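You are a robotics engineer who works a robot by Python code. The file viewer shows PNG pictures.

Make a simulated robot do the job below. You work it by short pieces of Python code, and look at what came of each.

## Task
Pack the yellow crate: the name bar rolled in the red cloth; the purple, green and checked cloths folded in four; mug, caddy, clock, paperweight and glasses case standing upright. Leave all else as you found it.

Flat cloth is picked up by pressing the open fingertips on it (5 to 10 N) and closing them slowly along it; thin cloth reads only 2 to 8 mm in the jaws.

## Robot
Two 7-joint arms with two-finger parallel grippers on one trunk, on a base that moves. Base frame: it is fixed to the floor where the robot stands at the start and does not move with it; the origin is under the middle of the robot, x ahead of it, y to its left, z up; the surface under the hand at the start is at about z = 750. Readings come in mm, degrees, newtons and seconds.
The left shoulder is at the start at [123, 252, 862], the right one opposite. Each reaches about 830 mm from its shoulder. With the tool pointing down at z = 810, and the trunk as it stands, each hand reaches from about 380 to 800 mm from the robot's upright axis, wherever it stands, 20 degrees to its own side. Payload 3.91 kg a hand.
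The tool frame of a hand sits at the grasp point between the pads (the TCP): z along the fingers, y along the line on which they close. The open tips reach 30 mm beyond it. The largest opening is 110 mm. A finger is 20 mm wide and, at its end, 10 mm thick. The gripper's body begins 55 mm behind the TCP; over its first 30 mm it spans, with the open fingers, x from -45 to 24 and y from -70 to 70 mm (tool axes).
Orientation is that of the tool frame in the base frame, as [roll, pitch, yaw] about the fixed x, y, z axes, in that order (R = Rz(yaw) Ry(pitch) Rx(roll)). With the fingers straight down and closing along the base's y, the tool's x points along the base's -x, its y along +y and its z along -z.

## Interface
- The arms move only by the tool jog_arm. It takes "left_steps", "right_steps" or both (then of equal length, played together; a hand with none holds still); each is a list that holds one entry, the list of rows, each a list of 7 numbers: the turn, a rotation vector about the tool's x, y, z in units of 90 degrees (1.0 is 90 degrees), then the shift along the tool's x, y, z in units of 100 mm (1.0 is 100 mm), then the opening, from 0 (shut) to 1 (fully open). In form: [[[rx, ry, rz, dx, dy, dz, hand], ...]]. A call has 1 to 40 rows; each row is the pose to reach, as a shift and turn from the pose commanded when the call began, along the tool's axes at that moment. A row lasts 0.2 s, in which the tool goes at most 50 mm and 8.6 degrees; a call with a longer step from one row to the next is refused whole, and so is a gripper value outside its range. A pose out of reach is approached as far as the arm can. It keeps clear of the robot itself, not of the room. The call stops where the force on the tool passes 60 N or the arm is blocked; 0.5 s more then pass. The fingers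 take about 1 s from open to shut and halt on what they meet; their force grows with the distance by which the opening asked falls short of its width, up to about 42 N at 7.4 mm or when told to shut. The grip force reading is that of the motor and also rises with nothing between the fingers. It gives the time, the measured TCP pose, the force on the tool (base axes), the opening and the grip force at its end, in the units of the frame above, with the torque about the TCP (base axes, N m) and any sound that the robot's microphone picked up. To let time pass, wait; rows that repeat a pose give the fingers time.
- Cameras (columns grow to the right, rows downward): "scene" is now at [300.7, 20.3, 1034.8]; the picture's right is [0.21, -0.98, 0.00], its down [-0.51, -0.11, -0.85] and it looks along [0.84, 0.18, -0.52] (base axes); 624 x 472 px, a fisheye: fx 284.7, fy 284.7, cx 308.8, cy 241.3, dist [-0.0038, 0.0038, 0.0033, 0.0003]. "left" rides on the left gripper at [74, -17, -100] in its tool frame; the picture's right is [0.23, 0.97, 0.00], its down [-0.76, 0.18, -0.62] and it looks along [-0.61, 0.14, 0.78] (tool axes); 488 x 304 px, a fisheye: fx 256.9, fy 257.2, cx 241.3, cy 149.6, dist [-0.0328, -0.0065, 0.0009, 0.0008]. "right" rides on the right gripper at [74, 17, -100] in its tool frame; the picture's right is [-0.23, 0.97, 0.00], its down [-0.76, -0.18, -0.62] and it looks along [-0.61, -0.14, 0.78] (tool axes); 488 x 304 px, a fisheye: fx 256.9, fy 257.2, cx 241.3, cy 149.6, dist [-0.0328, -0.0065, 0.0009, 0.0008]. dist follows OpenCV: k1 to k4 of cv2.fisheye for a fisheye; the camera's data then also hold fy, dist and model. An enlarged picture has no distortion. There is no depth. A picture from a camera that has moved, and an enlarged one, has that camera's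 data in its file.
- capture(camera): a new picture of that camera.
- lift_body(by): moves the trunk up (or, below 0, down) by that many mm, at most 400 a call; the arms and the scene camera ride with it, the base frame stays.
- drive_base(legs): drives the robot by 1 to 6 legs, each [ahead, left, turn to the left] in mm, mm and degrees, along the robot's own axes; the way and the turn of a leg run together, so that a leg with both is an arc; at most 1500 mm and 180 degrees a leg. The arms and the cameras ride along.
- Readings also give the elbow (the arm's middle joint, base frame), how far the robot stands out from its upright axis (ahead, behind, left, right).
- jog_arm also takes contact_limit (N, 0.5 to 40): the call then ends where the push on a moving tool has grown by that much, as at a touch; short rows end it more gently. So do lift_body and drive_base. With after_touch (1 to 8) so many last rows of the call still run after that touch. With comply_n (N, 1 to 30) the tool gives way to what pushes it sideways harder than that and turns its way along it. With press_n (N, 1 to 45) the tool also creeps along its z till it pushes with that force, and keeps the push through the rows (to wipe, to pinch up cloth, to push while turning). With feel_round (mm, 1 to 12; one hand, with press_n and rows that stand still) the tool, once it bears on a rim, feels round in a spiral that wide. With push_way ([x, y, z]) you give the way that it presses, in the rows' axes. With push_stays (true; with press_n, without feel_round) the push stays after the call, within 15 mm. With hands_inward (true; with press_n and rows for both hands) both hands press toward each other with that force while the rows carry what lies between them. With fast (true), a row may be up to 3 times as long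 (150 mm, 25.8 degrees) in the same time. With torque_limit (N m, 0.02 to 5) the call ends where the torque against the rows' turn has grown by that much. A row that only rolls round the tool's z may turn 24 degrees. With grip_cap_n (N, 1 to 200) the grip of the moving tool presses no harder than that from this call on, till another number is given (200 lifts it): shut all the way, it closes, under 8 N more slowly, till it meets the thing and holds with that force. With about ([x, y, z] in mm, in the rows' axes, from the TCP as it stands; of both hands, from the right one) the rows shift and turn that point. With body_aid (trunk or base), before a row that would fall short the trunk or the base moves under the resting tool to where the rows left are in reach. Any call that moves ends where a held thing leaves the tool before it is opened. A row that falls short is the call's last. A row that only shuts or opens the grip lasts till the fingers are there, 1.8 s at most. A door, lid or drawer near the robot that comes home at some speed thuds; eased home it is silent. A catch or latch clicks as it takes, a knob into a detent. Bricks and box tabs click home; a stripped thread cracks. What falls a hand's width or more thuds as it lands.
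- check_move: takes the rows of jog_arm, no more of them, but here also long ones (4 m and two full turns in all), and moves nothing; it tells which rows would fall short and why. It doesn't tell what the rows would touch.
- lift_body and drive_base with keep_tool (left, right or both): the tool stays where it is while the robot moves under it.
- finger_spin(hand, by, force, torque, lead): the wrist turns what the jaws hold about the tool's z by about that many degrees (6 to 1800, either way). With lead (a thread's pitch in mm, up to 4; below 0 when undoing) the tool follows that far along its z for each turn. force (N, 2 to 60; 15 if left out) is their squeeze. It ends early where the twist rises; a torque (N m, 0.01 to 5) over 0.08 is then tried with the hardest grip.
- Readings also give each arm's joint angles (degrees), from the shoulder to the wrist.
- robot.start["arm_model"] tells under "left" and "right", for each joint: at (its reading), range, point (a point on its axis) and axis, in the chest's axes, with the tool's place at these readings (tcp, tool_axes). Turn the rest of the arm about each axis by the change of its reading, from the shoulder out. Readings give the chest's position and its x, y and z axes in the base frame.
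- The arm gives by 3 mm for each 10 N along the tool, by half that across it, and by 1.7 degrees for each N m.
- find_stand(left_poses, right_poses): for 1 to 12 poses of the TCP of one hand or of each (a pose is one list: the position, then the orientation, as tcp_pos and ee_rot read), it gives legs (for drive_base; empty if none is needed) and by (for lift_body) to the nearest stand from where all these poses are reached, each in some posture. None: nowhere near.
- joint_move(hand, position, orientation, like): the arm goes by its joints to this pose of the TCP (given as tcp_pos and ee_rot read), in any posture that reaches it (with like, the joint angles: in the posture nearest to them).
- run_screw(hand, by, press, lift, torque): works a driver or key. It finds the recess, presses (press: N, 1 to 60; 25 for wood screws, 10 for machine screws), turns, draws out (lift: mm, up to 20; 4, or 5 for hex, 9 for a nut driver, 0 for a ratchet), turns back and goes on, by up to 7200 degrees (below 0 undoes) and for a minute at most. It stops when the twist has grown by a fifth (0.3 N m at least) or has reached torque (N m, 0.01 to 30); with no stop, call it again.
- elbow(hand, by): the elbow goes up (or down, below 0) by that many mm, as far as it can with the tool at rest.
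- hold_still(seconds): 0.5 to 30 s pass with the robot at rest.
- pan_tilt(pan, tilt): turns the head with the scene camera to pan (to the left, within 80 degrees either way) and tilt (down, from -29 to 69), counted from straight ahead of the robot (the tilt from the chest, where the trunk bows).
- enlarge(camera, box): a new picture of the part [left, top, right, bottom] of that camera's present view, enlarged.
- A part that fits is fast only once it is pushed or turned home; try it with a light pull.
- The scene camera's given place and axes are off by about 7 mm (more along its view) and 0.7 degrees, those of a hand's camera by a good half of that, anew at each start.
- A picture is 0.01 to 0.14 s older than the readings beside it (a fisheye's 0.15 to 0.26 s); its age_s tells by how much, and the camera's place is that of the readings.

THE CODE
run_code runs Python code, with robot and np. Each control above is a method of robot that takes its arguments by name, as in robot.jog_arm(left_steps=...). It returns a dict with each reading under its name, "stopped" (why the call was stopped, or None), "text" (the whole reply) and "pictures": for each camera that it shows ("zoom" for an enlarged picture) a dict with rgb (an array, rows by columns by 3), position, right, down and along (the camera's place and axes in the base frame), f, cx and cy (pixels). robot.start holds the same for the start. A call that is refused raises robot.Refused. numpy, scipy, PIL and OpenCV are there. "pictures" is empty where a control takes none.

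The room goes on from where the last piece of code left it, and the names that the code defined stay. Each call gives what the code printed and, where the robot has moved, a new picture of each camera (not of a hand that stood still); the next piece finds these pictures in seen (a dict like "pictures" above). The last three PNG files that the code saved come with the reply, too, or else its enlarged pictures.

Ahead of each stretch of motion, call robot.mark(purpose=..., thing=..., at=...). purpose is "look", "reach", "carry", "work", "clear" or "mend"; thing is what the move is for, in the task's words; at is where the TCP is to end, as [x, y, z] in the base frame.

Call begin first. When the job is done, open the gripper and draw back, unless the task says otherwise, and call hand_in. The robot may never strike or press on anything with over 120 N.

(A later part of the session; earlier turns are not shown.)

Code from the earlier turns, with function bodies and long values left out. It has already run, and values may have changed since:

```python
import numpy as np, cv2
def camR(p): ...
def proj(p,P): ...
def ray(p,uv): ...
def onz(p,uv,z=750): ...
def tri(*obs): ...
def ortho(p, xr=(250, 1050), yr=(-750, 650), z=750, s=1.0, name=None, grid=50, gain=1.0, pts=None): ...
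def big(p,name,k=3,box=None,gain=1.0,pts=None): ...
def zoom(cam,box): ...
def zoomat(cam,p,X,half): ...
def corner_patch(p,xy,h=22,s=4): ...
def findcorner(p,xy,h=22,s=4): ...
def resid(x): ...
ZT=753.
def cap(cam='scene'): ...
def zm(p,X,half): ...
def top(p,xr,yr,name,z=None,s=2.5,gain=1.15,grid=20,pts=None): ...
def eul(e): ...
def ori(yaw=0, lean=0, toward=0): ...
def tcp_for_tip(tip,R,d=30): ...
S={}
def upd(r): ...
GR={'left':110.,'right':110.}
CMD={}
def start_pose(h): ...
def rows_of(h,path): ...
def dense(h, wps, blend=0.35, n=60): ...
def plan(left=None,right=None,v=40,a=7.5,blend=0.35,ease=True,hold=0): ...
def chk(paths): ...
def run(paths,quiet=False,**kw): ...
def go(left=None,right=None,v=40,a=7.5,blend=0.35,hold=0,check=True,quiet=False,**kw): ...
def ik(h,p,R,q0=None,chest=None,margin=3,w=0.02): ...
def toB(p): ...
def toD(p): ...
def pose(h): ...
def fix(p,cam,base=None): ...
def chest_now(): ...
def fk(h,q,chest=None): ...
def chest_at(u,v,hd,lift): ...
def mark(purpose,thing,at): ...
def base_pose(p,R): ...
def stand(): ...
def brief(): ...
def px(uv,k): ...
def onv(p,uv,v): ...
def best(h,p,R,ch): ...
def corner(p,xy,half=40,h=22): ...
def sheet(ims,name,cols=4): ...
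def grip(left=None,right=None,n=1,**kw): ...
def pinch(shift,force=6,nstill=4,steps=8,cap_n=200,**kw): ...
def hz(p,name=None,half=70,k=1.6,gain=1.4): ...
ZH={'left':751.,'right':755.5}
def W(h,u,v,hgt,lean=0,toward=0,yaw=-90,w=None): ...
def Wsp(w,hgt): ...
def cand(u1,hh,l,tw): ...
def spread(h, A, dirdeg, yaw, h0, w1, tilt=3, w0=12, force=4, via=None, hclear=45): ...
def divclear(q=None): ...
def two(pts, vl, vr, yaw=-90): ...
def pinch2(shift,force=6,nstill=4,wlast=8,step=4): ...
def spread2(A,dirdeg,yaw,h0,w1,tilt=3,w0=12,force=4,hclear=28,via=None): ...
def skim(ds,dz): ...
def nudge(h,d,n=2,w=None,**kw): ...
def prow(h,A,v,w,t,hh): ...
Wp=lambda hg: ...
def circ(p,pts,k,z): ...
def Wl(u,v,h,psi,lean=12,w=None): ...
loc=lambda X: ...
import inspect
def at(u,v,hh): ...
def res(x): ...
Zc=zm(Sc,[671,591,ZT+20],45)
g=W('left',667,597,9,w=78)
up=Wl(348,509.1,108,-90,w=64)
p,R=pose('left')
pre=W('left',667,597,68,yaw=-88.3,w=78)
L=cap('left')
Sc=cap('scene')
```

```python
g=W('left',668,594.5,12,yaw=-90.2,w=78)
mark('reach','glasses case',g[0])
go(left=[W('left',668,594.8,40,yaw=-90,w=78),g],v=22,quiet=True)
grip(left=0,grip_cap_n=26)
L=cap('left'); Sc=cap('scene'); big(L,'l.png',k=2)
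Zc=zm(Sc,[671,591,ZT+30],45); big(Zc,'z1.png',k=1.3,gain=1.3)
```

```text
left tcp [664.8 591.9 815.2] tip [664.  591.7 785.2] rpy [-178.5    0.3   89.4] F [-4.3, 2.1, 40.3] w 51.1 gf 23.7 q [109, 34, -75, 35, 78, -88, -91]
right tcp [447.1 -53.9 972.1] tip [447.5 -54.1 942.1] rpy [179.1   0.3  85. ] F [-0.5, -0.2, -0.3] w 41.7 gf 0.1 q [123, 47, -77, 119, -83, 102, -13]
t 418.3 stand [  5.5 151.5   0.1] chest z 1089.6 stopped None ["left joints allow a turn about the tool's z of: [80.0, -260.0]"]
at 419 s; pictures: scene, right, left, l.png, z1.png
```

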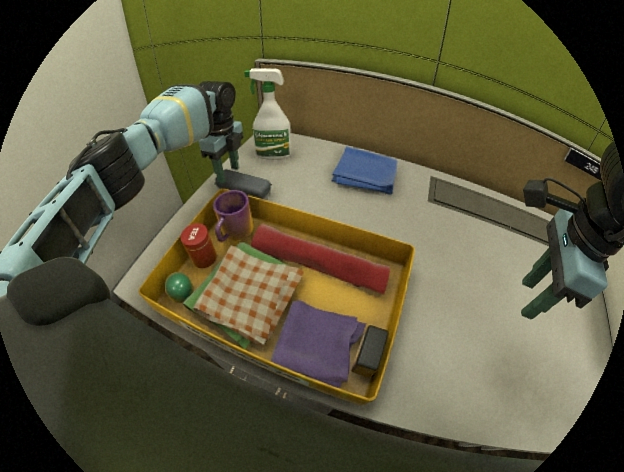

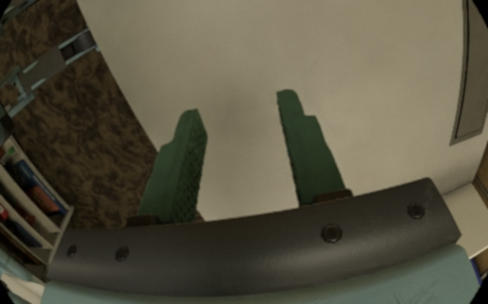

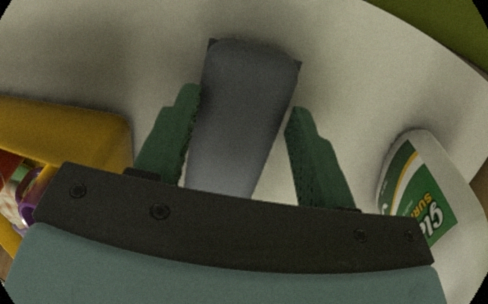

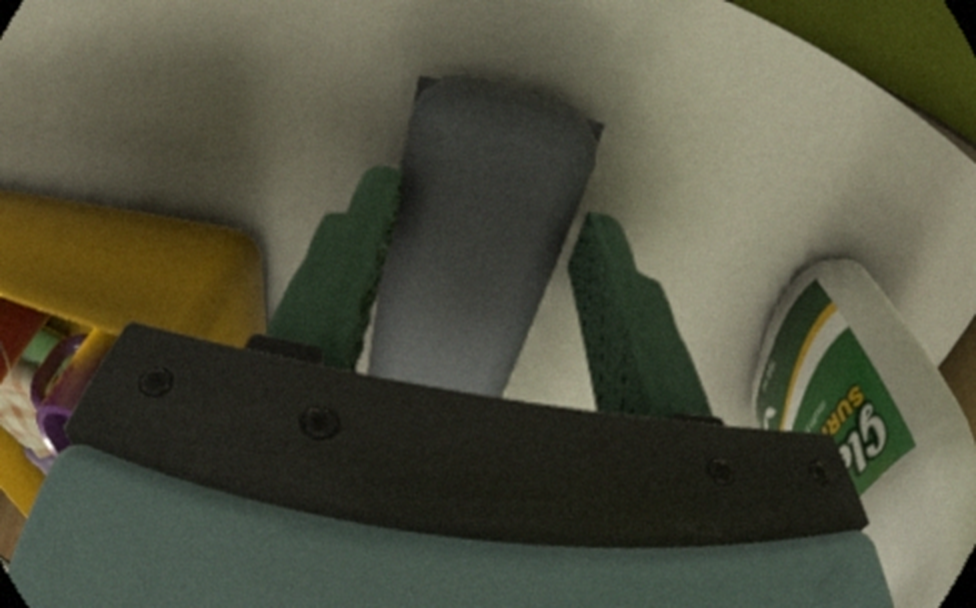

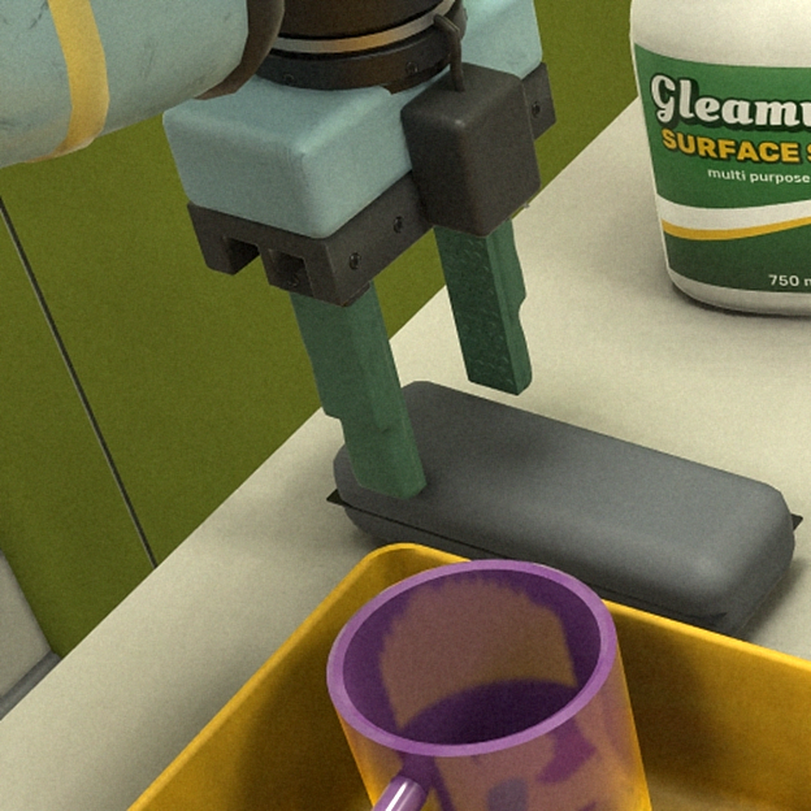

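```python
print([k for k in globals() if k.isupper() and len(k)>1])
print({k:(v if k not in('pictures',) else None) for k,v in S.items()} if isinstance(S,dict) else type(S))
print(CMD, GR)
top(L,(600,740),(450,700),'t.png',z=ZH['left']+17,s=4.5,grid=10)
for hh in (17,):
    P=[onz(Zc,px(q,1.3),ZT+hh)[:2] for q in ((326,499),(724,612),(803,517))]
    print(hh,np.round(P,1), 'centre',np.round((P[0]+P[2])/2,1), 'len',np.linalg.norm(P[0]-P[1]).round(1),'wid',np.linalg.norm(P[2]-P[1]).round(1),'ang',np.degrees(np.arctan2(*(P[0]-P[1]))).round(1))
```

```text
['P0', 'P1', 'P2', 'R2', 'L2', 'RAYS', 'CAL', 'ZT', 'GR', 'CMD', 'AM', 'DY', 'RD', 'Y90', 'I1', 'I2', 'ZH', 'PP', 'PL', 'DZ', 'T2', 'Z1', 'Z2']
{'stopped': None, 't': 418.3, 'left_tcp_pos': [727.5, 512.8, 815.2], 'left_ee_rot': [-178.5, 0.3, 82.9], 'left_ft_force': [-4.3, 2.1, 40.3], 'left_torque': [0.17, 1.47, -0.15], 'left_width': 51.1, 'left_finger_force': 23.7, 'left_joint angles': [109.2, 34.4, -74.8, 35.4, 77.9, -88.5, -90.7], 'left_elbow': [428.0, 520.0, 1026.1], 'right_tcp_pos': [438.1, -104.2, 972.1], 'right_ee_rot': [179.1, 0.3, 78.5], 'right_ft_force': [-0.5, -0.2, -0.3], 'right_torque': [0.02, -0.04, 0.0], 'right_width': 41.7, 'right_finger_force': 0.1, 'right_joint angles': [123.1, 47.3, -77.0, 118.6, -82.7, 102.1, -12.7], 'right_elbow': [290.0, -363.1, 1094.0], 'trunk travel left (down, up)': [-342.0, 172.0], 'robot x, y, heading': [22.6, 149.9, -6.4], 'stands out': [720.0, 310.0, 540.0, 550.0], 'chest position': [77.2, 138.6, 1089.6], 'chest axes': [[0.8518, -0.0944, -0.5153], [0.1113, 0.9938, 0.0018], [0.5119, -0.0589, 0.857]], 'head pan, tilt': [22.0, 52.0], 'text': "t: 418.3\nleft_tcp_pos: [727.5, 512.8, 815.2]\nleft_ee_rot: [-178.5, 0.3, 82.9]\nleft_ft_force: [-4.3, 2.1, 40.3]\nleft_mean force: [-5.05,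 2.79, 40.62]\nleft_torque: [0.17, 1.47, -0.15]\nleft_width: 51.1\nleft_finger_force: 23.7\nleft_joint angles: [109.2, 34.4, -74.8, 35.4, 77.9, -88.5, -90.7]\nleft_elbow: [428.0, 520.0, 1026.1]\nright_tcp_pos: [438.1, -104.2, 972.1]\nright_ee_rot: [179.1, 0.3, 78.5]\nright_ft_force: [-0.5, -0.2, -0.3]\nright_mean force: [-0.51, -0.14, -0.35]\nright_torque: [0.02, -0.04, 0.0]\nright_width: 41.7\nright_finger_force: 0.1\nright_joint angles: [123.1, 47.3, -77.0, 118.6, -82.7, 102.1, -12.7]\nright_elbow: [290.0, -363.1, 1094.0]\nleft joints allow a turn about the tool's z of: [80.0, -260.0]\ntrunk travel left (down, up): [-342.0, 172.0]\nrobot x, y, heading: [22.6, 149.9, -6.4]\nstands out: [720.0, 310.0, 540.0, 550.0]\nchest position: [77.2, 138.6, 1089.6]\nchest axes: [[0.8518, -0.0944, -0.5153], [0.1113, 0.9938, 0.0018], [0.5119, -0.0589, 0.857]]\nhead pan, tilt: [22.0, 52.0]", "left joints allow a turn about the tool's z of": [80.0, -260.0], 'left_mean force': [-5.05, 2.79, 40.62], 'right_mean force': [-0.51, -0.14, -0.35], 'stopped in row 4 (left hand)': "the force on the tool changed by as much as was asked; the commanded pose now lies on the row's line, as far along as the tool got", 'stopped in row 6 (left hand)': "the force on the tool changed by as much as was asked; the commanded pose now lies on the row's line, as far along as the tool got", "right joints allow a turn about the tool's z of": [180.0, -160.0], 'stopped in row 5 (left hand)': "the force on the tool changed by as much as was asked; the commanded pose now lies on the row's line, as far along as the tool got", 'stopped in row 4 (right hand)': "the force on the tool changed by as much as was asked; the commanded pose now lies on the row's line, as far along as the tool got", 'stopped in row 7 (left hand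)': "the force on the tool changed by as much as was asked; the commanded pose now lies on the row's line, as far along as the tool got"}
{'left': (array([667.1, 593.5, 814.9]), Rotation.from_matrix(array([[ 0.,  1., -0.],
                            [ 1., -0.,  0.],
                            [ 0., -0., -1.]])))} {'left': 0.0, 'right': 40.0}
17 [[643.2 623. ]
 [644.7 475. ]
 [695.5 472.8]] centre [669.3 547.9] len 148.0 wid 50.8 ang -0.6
at 421 s; pictures: t.png
```

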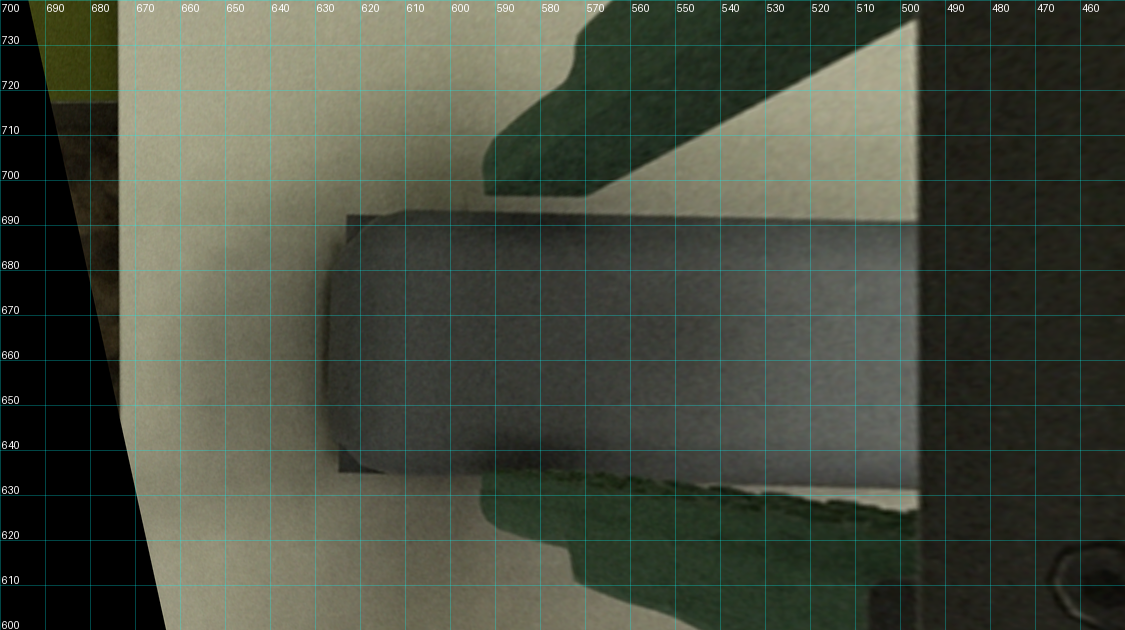

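```python
pre=W('left',665,551,62,yaw=-90.5,w=82)
mark('mend','glasses case',pre[0])
p,R=start_pose('left')
GR['left']=51.
run({'left':[(p+[0,0,9],R,52),(p+[0,0,20],R,54)]})
go(left=[W('left',666,580,62,yaw=-90.3,w=72),pre],v=20)
L=cap('left'); Sc=cap('scene'); big(L,'l.png',k=2)
top(L,(570,740),(450,700),'t.png',z=ZH['left']+17,s=4.5,grid=10)
Zc=zm(Sc,[671,551,ZT+30],50); big(Zc,'z1.png',k=1.3,gain=1.3)
```

```text
left tcp [667.  593.1 816.7] tip [666.9 593.  786.7] rpy [-179.8    0.3   89.8] F [-1.1, -1.3, 5.8] w 54.2 gf 0.6 q [109, 36, -74, 39, 78, -88, -88]
right tcp [449.4 -52.7 972.3] tip [449.7 -52.9 942.3] rpy [179.3   0.3  85. ] F [-0.5, -0.1, -0.2] w 41.7 gf 0.0 q [123, 47, -77, 119, -83, 102, -13]
t 421.9 stand [  5.5 151.4   0.1] chest z 1089.2 stopped None ["left joints allow a turn about the tool's z of: [80.0, -260.0]"]
left tcp [665.5 552.2 839.9] tip [665.6 552.2 809.9] rpy [179.7  -0.1  89.3] F [-0.3, 0.3, 0.4] w 80.3 gf 0.0 q [111, 38, -76, 50, 79, -90, -80]
right tcp [449.8 -52.1 971.8] tip [450.1 -52.4 941.8] rpy [179.3   0.4  85. ] F [-0.5, -0.1, -0.1] w 41.7 gf 0.1 q [123, 47, -77, 119, -83, 102, -13]
t 423.4 stand [  5.5 151.5   0.1] chest z 1089.1 stopped None ["left joints allow a turn about the tool's z of: [90.0, -250.0]"]
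at 423 s; pictures: scene, right, left, l.png, t.png, z1.png
```

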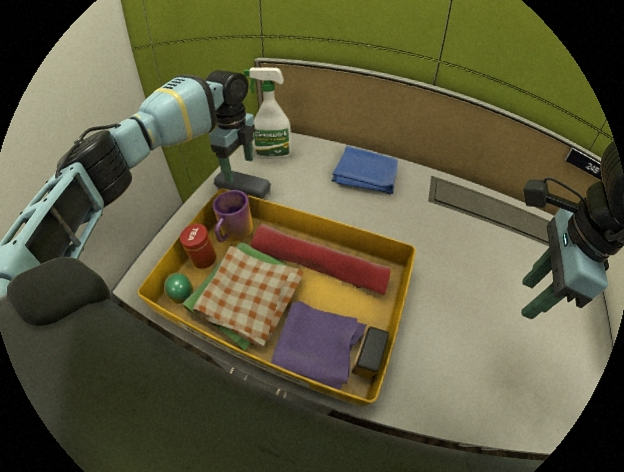

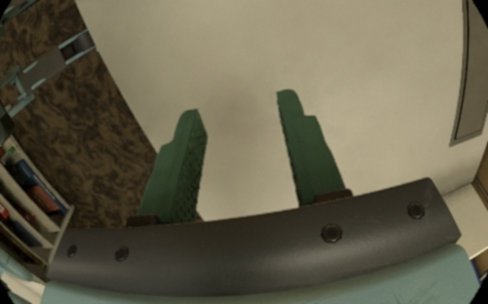

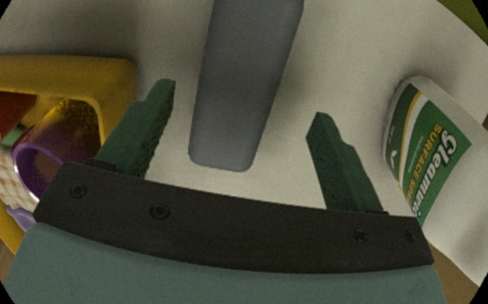

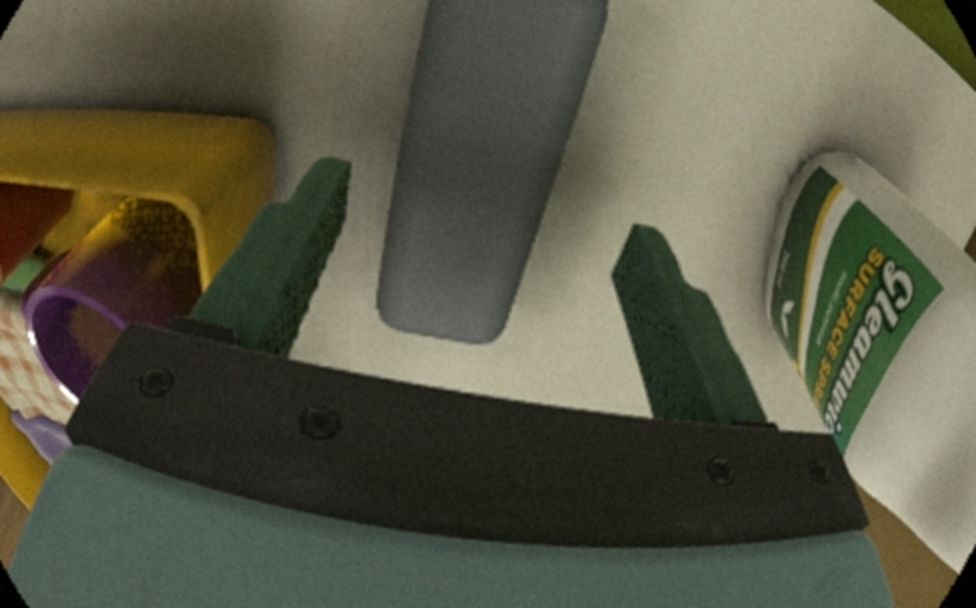

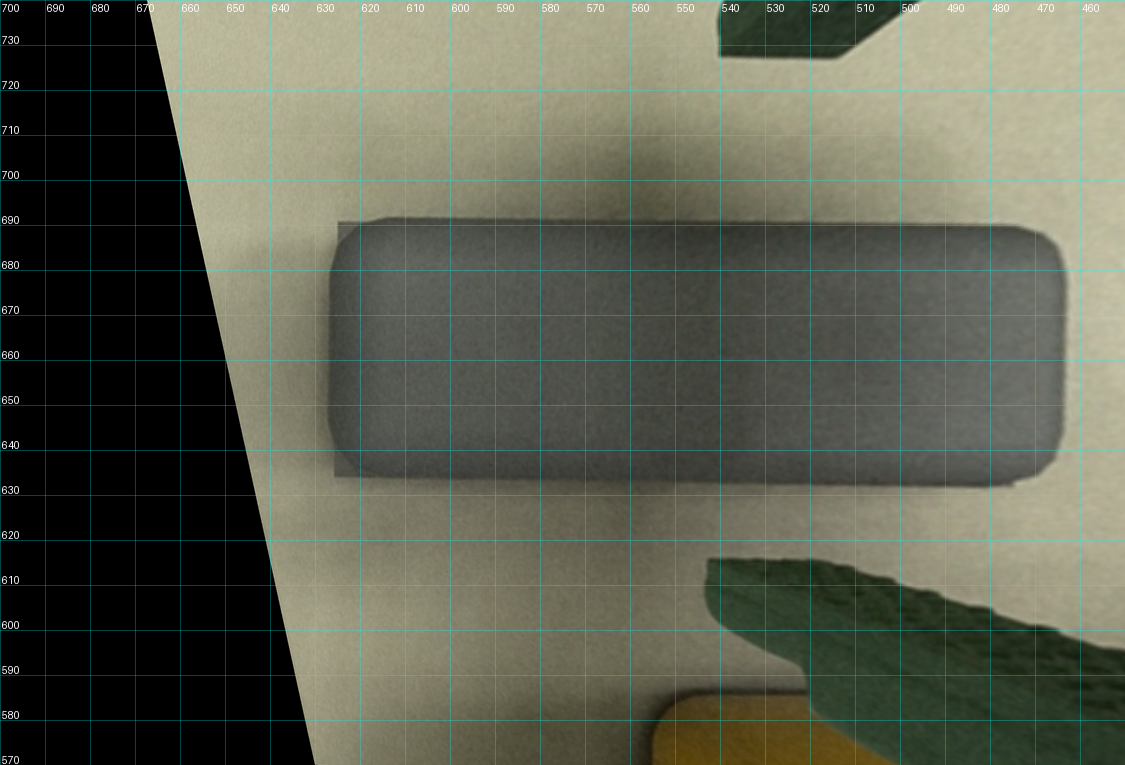

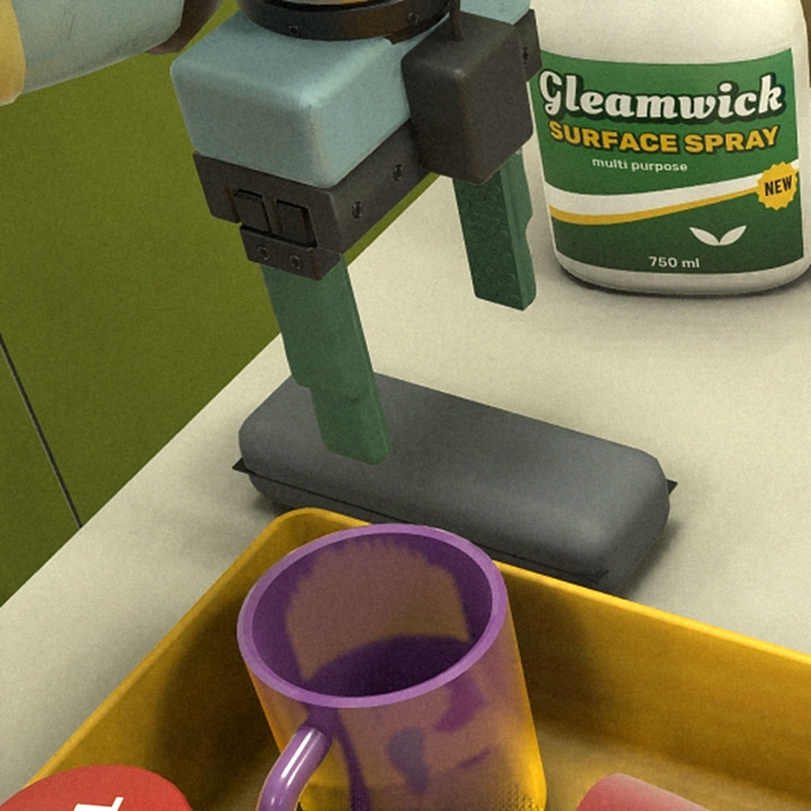

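```python
CMD['left']=None
g=W('left',662,550.5,12,yaw=-90.8,w=80)
mark('reach','glasses case',g[0])
r=go(left=[W('left',662,550.5,45,yaw=-90.8,w=80),g],v=12,contact_limit=4)
p,R=pose('left')
if np.linalg.norm(p-g[0])<3 and not S['stopped']:
    grip(left=0,grip_cap_n=26)
L=cap('left'); Sc=cap('scene'); big(L,'l.png',k=2)
Zc=zm(Sc,[671,551,ZT+30],50); big(Zc,'z1.png',k=1.3,gain=1.3)
```

```text
left tcp [661.6 549.9 792.3] tip [661.7 550.  762.3] rpy [179.8  -0.1  89.3] F [-0.1, 0.2, 0.5] w 80.3 gf 0.0 q [106, 37, -76, 49, 78, -85, -80]
right tcp [449.9 -52.2 971.5] tip [450.2 -52.4 941.5] rpy [179.3   0.4  85. ] F [-0.4, -0.2, -0.2] w 41.7 gf 0.0 q [123, 47, -77, 119, -83, 102, -13]
t 425.8 stand [  5.5 151.5   0.1] chest z 1089.1 stopped None ["left joints allow a turn about the tool's z of: [90.0, -250.0]"]
left tcp [661.8 550.2 792.2] tip [661.7 550.2 762.2] rpy [-179.9   -0.    89.3] F [0.1, 0.0, 0.7] w 54.2 gf 23.7 q [106, 37, -76, 49, 78, -86, -80]
right tcp [450.  -52.2 971.5] tip [450.3 -52.4 941.5] rpy [179.3   0.4  85. ] F [-0.3, -0.3, -0.1] w 41.7 gf 0.0 q [123, 47, -77, 119, -83, 102, -13]
t 427.1 stand [  5.5 151.5   0.1] chest z 1089.1 stopped None ["left joints allow a turn about the tool's z of: [90.0, -250.0]"]
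at 427 s; pictures: scene, left, l.png, z1.png
```

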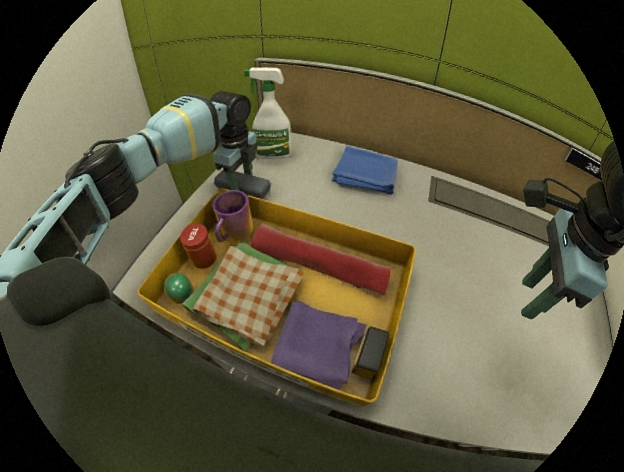

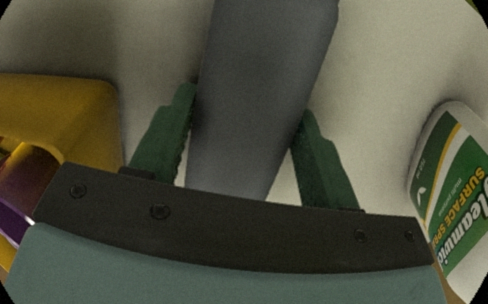

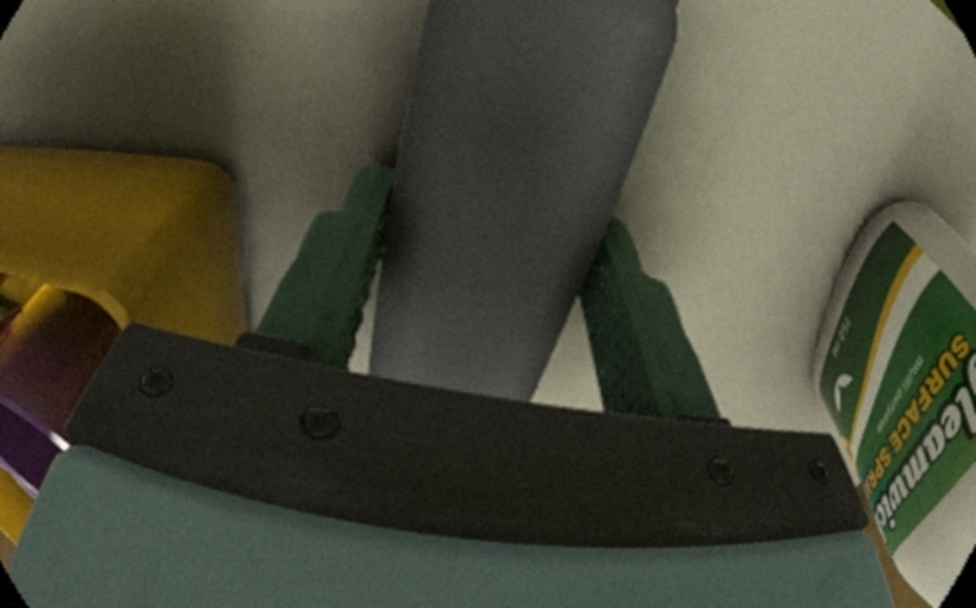

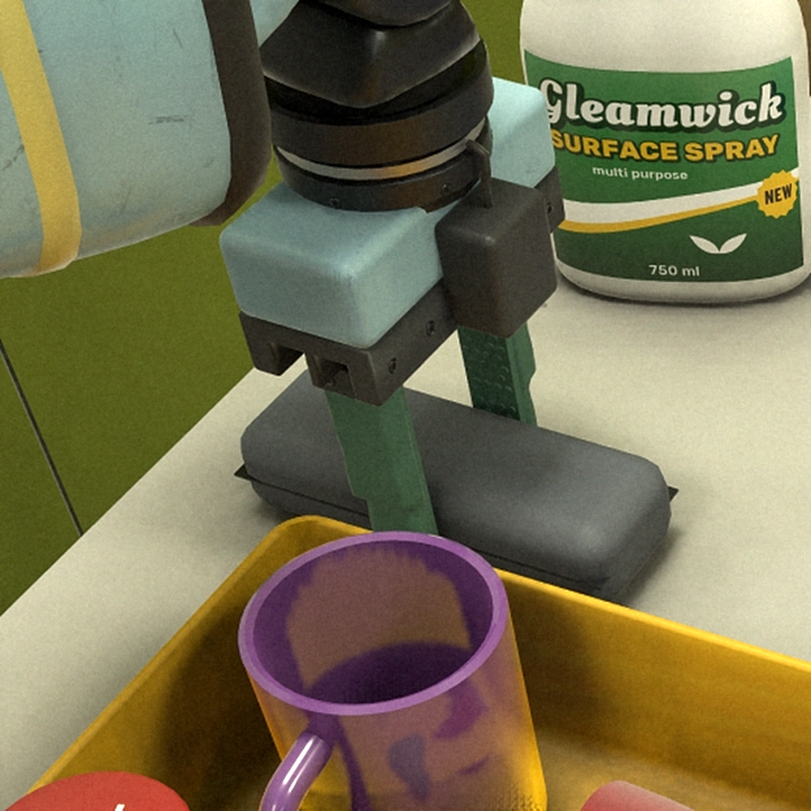

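```python
tgt=W('left',463,208,16,yaw=-90)
mark('carry','glasses case',tgt[0])
wps=[W('left',662,548,55,yaw=-90.8),W('left',655,505,115,yaw=-90.6),W('left',600,370,125,yaw=-90.3),W('left',490,235,118),W('left',463,208,92),W('left',463,208,62)]
go(left=wps,v=36)
L=cap('left'); Sc=cap('scene'); big(L,'l.png',k=2)
top(L,(380,560),(90,340),'t.png',z=ZH['left']+12,s=4.5,grid=10)
Zc=zm(Sc,[463,208,ZT+30],85); big(Zc,'z1.png',k=1.3,gain=1.3)
```

```text
left tcp [463.5 207.3 841.4] tip [463.4 207.5 811.4] rpy [-179.8   -0.3   90.3] F [0.0, -0.1, -0.1] w 54.2 gf 24.2 q [106, 23, -81, 106, 78, -97, -8]
right tcp [450.  -52.2 971.4] tip [450.3 -52.4 941.4] rpy [179.3   0.4  85. ] F [-0.4, -0.2, -0.1] w 41.7 gf 0.1 q [123, 47, -77, 119, -83, 102, -13]
t 430.7 stand [  5.5 151.5   0.1] chest z 1089.2 stopped None ["left joints allow a turn about the tool's z of: [160.0, -180.0]"]
at 431 s; pictures: scene, left, l.png, t.png, z1.png
```

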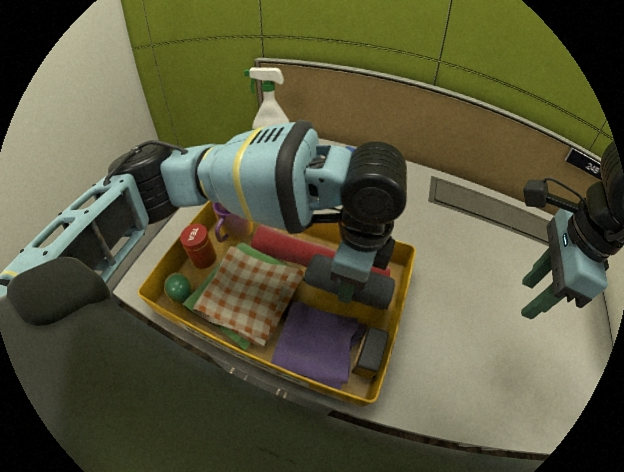

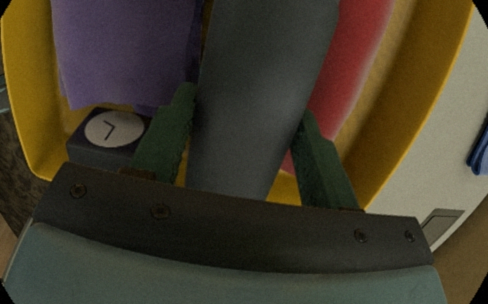

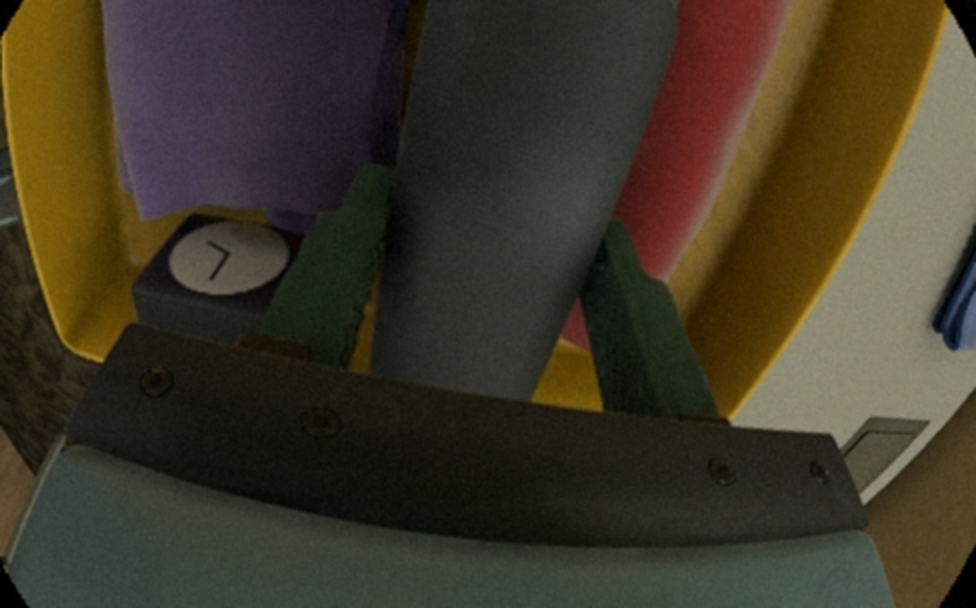

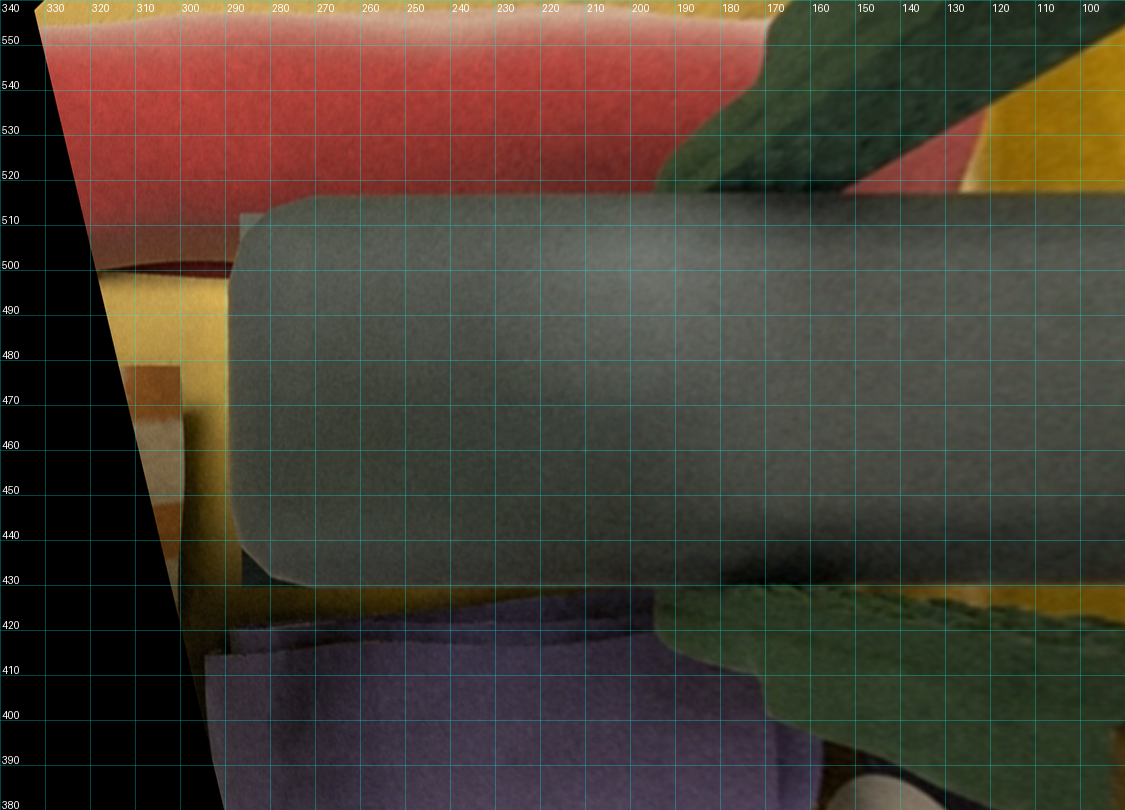

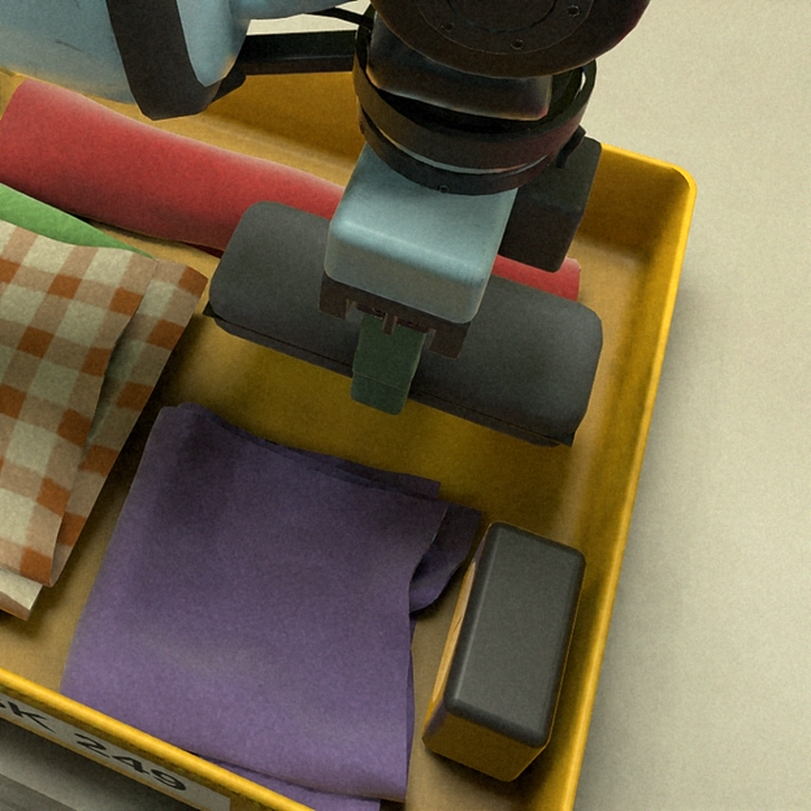

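```python
go(left=[W('left',464,208,42),W('left',464,208,26)],v=12,contact_limit=4)
if not S['stopped']:
    go(left=[W('left',464,208,9)],v=3,contact_limit=3)
L=cap('left'); Sc=cap('scene'); big(L,'l.png',k=2)
Zc=zm(Sc,[463,208,ZT+20],70); big(Zc,'z1.png',k=1.4,gain=1.4)
```

```text
left tcp [464.2 207.2 805.8] tip [464.2 207.3 775.8] rpy [-179.9   -0.3   90.3] F [0.1, 0.0, 0.0] w 54.2 gf 24.2 q [103, 23, -83, 105, 74, -94, -10]
right tcp [450.  -52.2 971.4] tip [450.3 -52.4 941.4] rpy [179.3   0.4  85. ] F [-0.4, -0.2, -0.3] w 41.7 gf 0.0 q [123, 47, -77, 119, -83, 102, -13]
t 432.7 stand [  5.5 151.5   0.1] chest z 1089.2 stopped None ["left joints allow a turn about the tool's z of: [160.0, -190.0]"]
left tcp [464.4 207.2 795.8] tip [464.4 207.4 765.8] rpy [-179.9   -0.3   90.3] F [-0.3, 0.2, 1.1] w 54.2 gf 23.8 q [102, 23, -83, 104, 73, -94, -10]
right tcp [449.8 -52.2 971.4] tip [450.1 -52.5 941.4] rpy [179.3   0.4  85. ] F [-0.4, -0.1, -0.2] w 41.7 gf 0.0 q [123, 47, -77, 119, -83, 102, -13]
t 434.4 stand [  5.5 151.5   0.1] chest z 1089.2 stopped stopped in row 6 (left hand): the force on the tool changed by as much as was asked; the commanded pose now lies on the row's line, as far along as the tool got ["left joints allow a turn about the tool's z of: [160.0, -190.0]", "stopped in row 6 (left hand): the force on the tool changed by as much as was asked; the commanded pose now lies on the row's line, as far along as the tool got"]
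at 434 s; pictures: scene, left, l.png, z1.png
```

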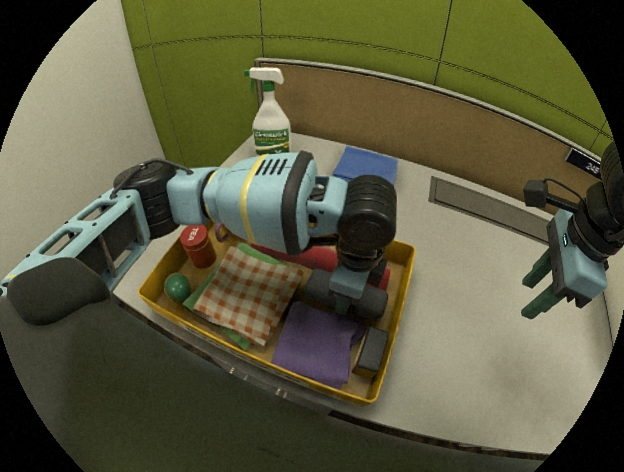

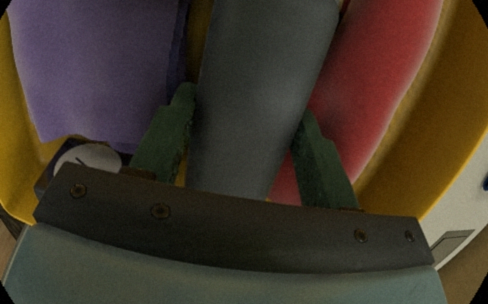

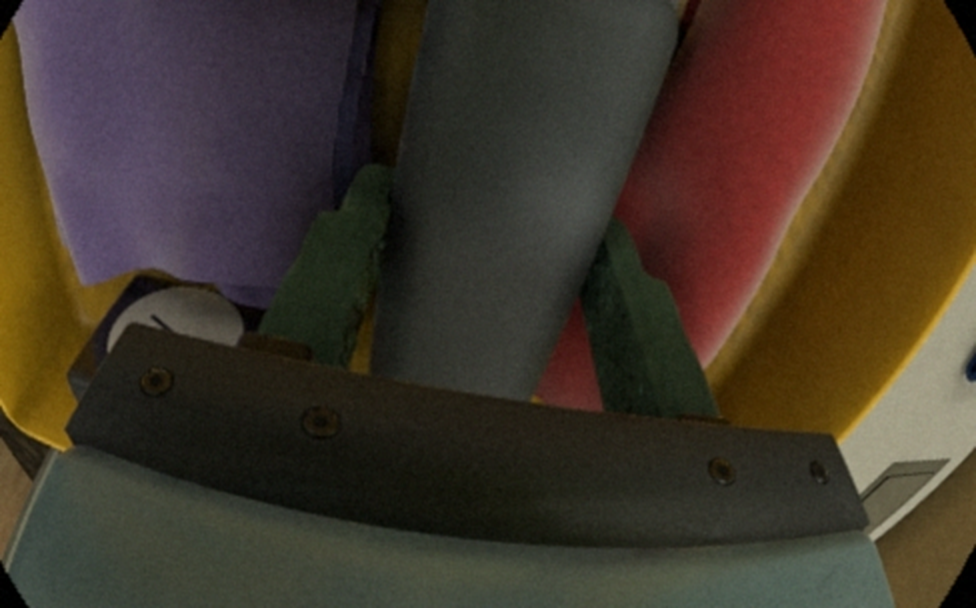

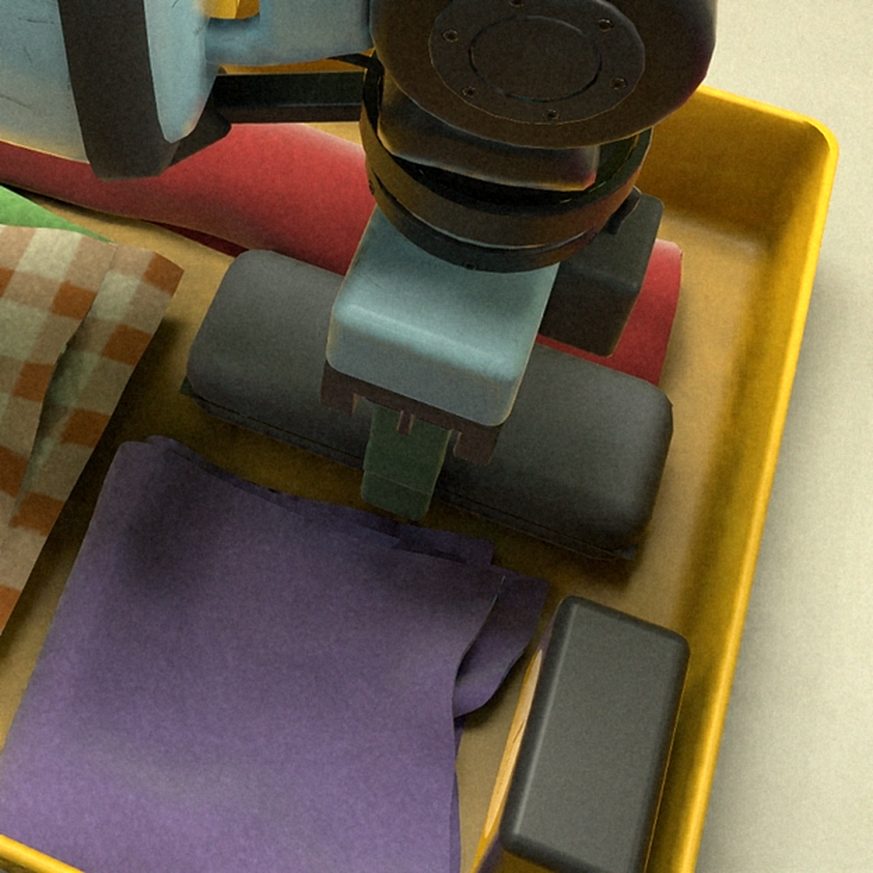

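```python
end=W('left',420,600,205,w=100)
mark('clear','glasses case',end[0])
p,R=pose('left'); CMD['left']=None
run({'left':[(p,R,62)]*2})
go(left=[W('left',464.2,207.5,60,w=62),W('left',464,208,100,w=62)],v=28)
pr,Rr=start_pose('right')
wps=[W('left',460,240,165,w=80),W('left',440,420,200,w=100),end]
go(left=wps,right=[(pr,Rr,70),(pr,Rr,100),(pr,Rr,100)],v=42)
L=cap('left'); Sc=cap('scene'); big(Sc,'s.png',k=2)
Zc=zm(Sc,[430,330,ZT+20],150); big(Zc,'z1.png',k=2,gain=1.3)
top(Sc,(270,610),(90,580),'t.png',z=ZT+12,s=2.6,grid=20)
```

```text
left tcp [464.4 207.3 795.9] tip [464.4 207.5 765.9] rpy [180.   -0.3  90.3] F [-0.2, 0.1, 1.0] w 62.4 gf 0.1 q [102, 23, -83, 104, 73, -94, -10]
right tcp [449.9 -52.2 971.5] tip [450.2 -52.4 941.5] rpy [179.3   0.4  85. ] F [-0.2, 0.0, -0.2] w 41.7 gf 0.1 q [123, 47, -77, 119, -83, 102, -13]
t 435.1 stand [  5.5 151.5   0.1] chest z 1089.2 stopped None ["left joints allow a turn about the tool's z of: [160.0, -190.0]"]
left tcp [463.7 208.  881. ] tip [463.8 207.9 851. ] rpy [179.9   0.3  89.7] F [-0.4, -0.1, 0.6] w 62.4 gf 0.1 q [108, 23, -77, 107, 81, -101, -8]
right tcp [449.9 -52.2 971.4] tip [450.2 -52.4 941.4] rpy [179.3   0.4  85. ] F [-0.3, -0.2, -0.1] w 41.7 gf 0.0 q [123, 47, -77, 119, -83, 102, -13]
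t 436.6 stand [  5.5 151.5   0.1] chest z 1089.2 stopped None ["left joints allow a turn about the tool's z of: [160.0, -180.0]"]
left tcp [420.8 601.7 984.7] tip [420.8 601.5 954.7] rpy [-180.     0.3   89.5] F [0.0, -0.1, 0.6] w 100.2 gf 0.0 q [118, 82, -69, 112, 97, -106, -60]
right tcp [450.2 -53.  971.6] tip [450.5 -53.2 941.6] rpy [179.4   0.3  85. ] F [-0.4, -0.1, -0.1] w 99.5 gf 0.0 q [123, 47, -77, 119, -83, 102, -13]
t 439.4 stand [  5.5 151.4   0.1] chest z 1089.8 stopped None ["left joints allow a turn about the tool's z of: [110.0, -230.0]", "right joints allow a turn about the tool's z of: [180.0, -160.0]"]
at 439 s; pictures: scene, right, left, s.png, z1.png, t.png
```

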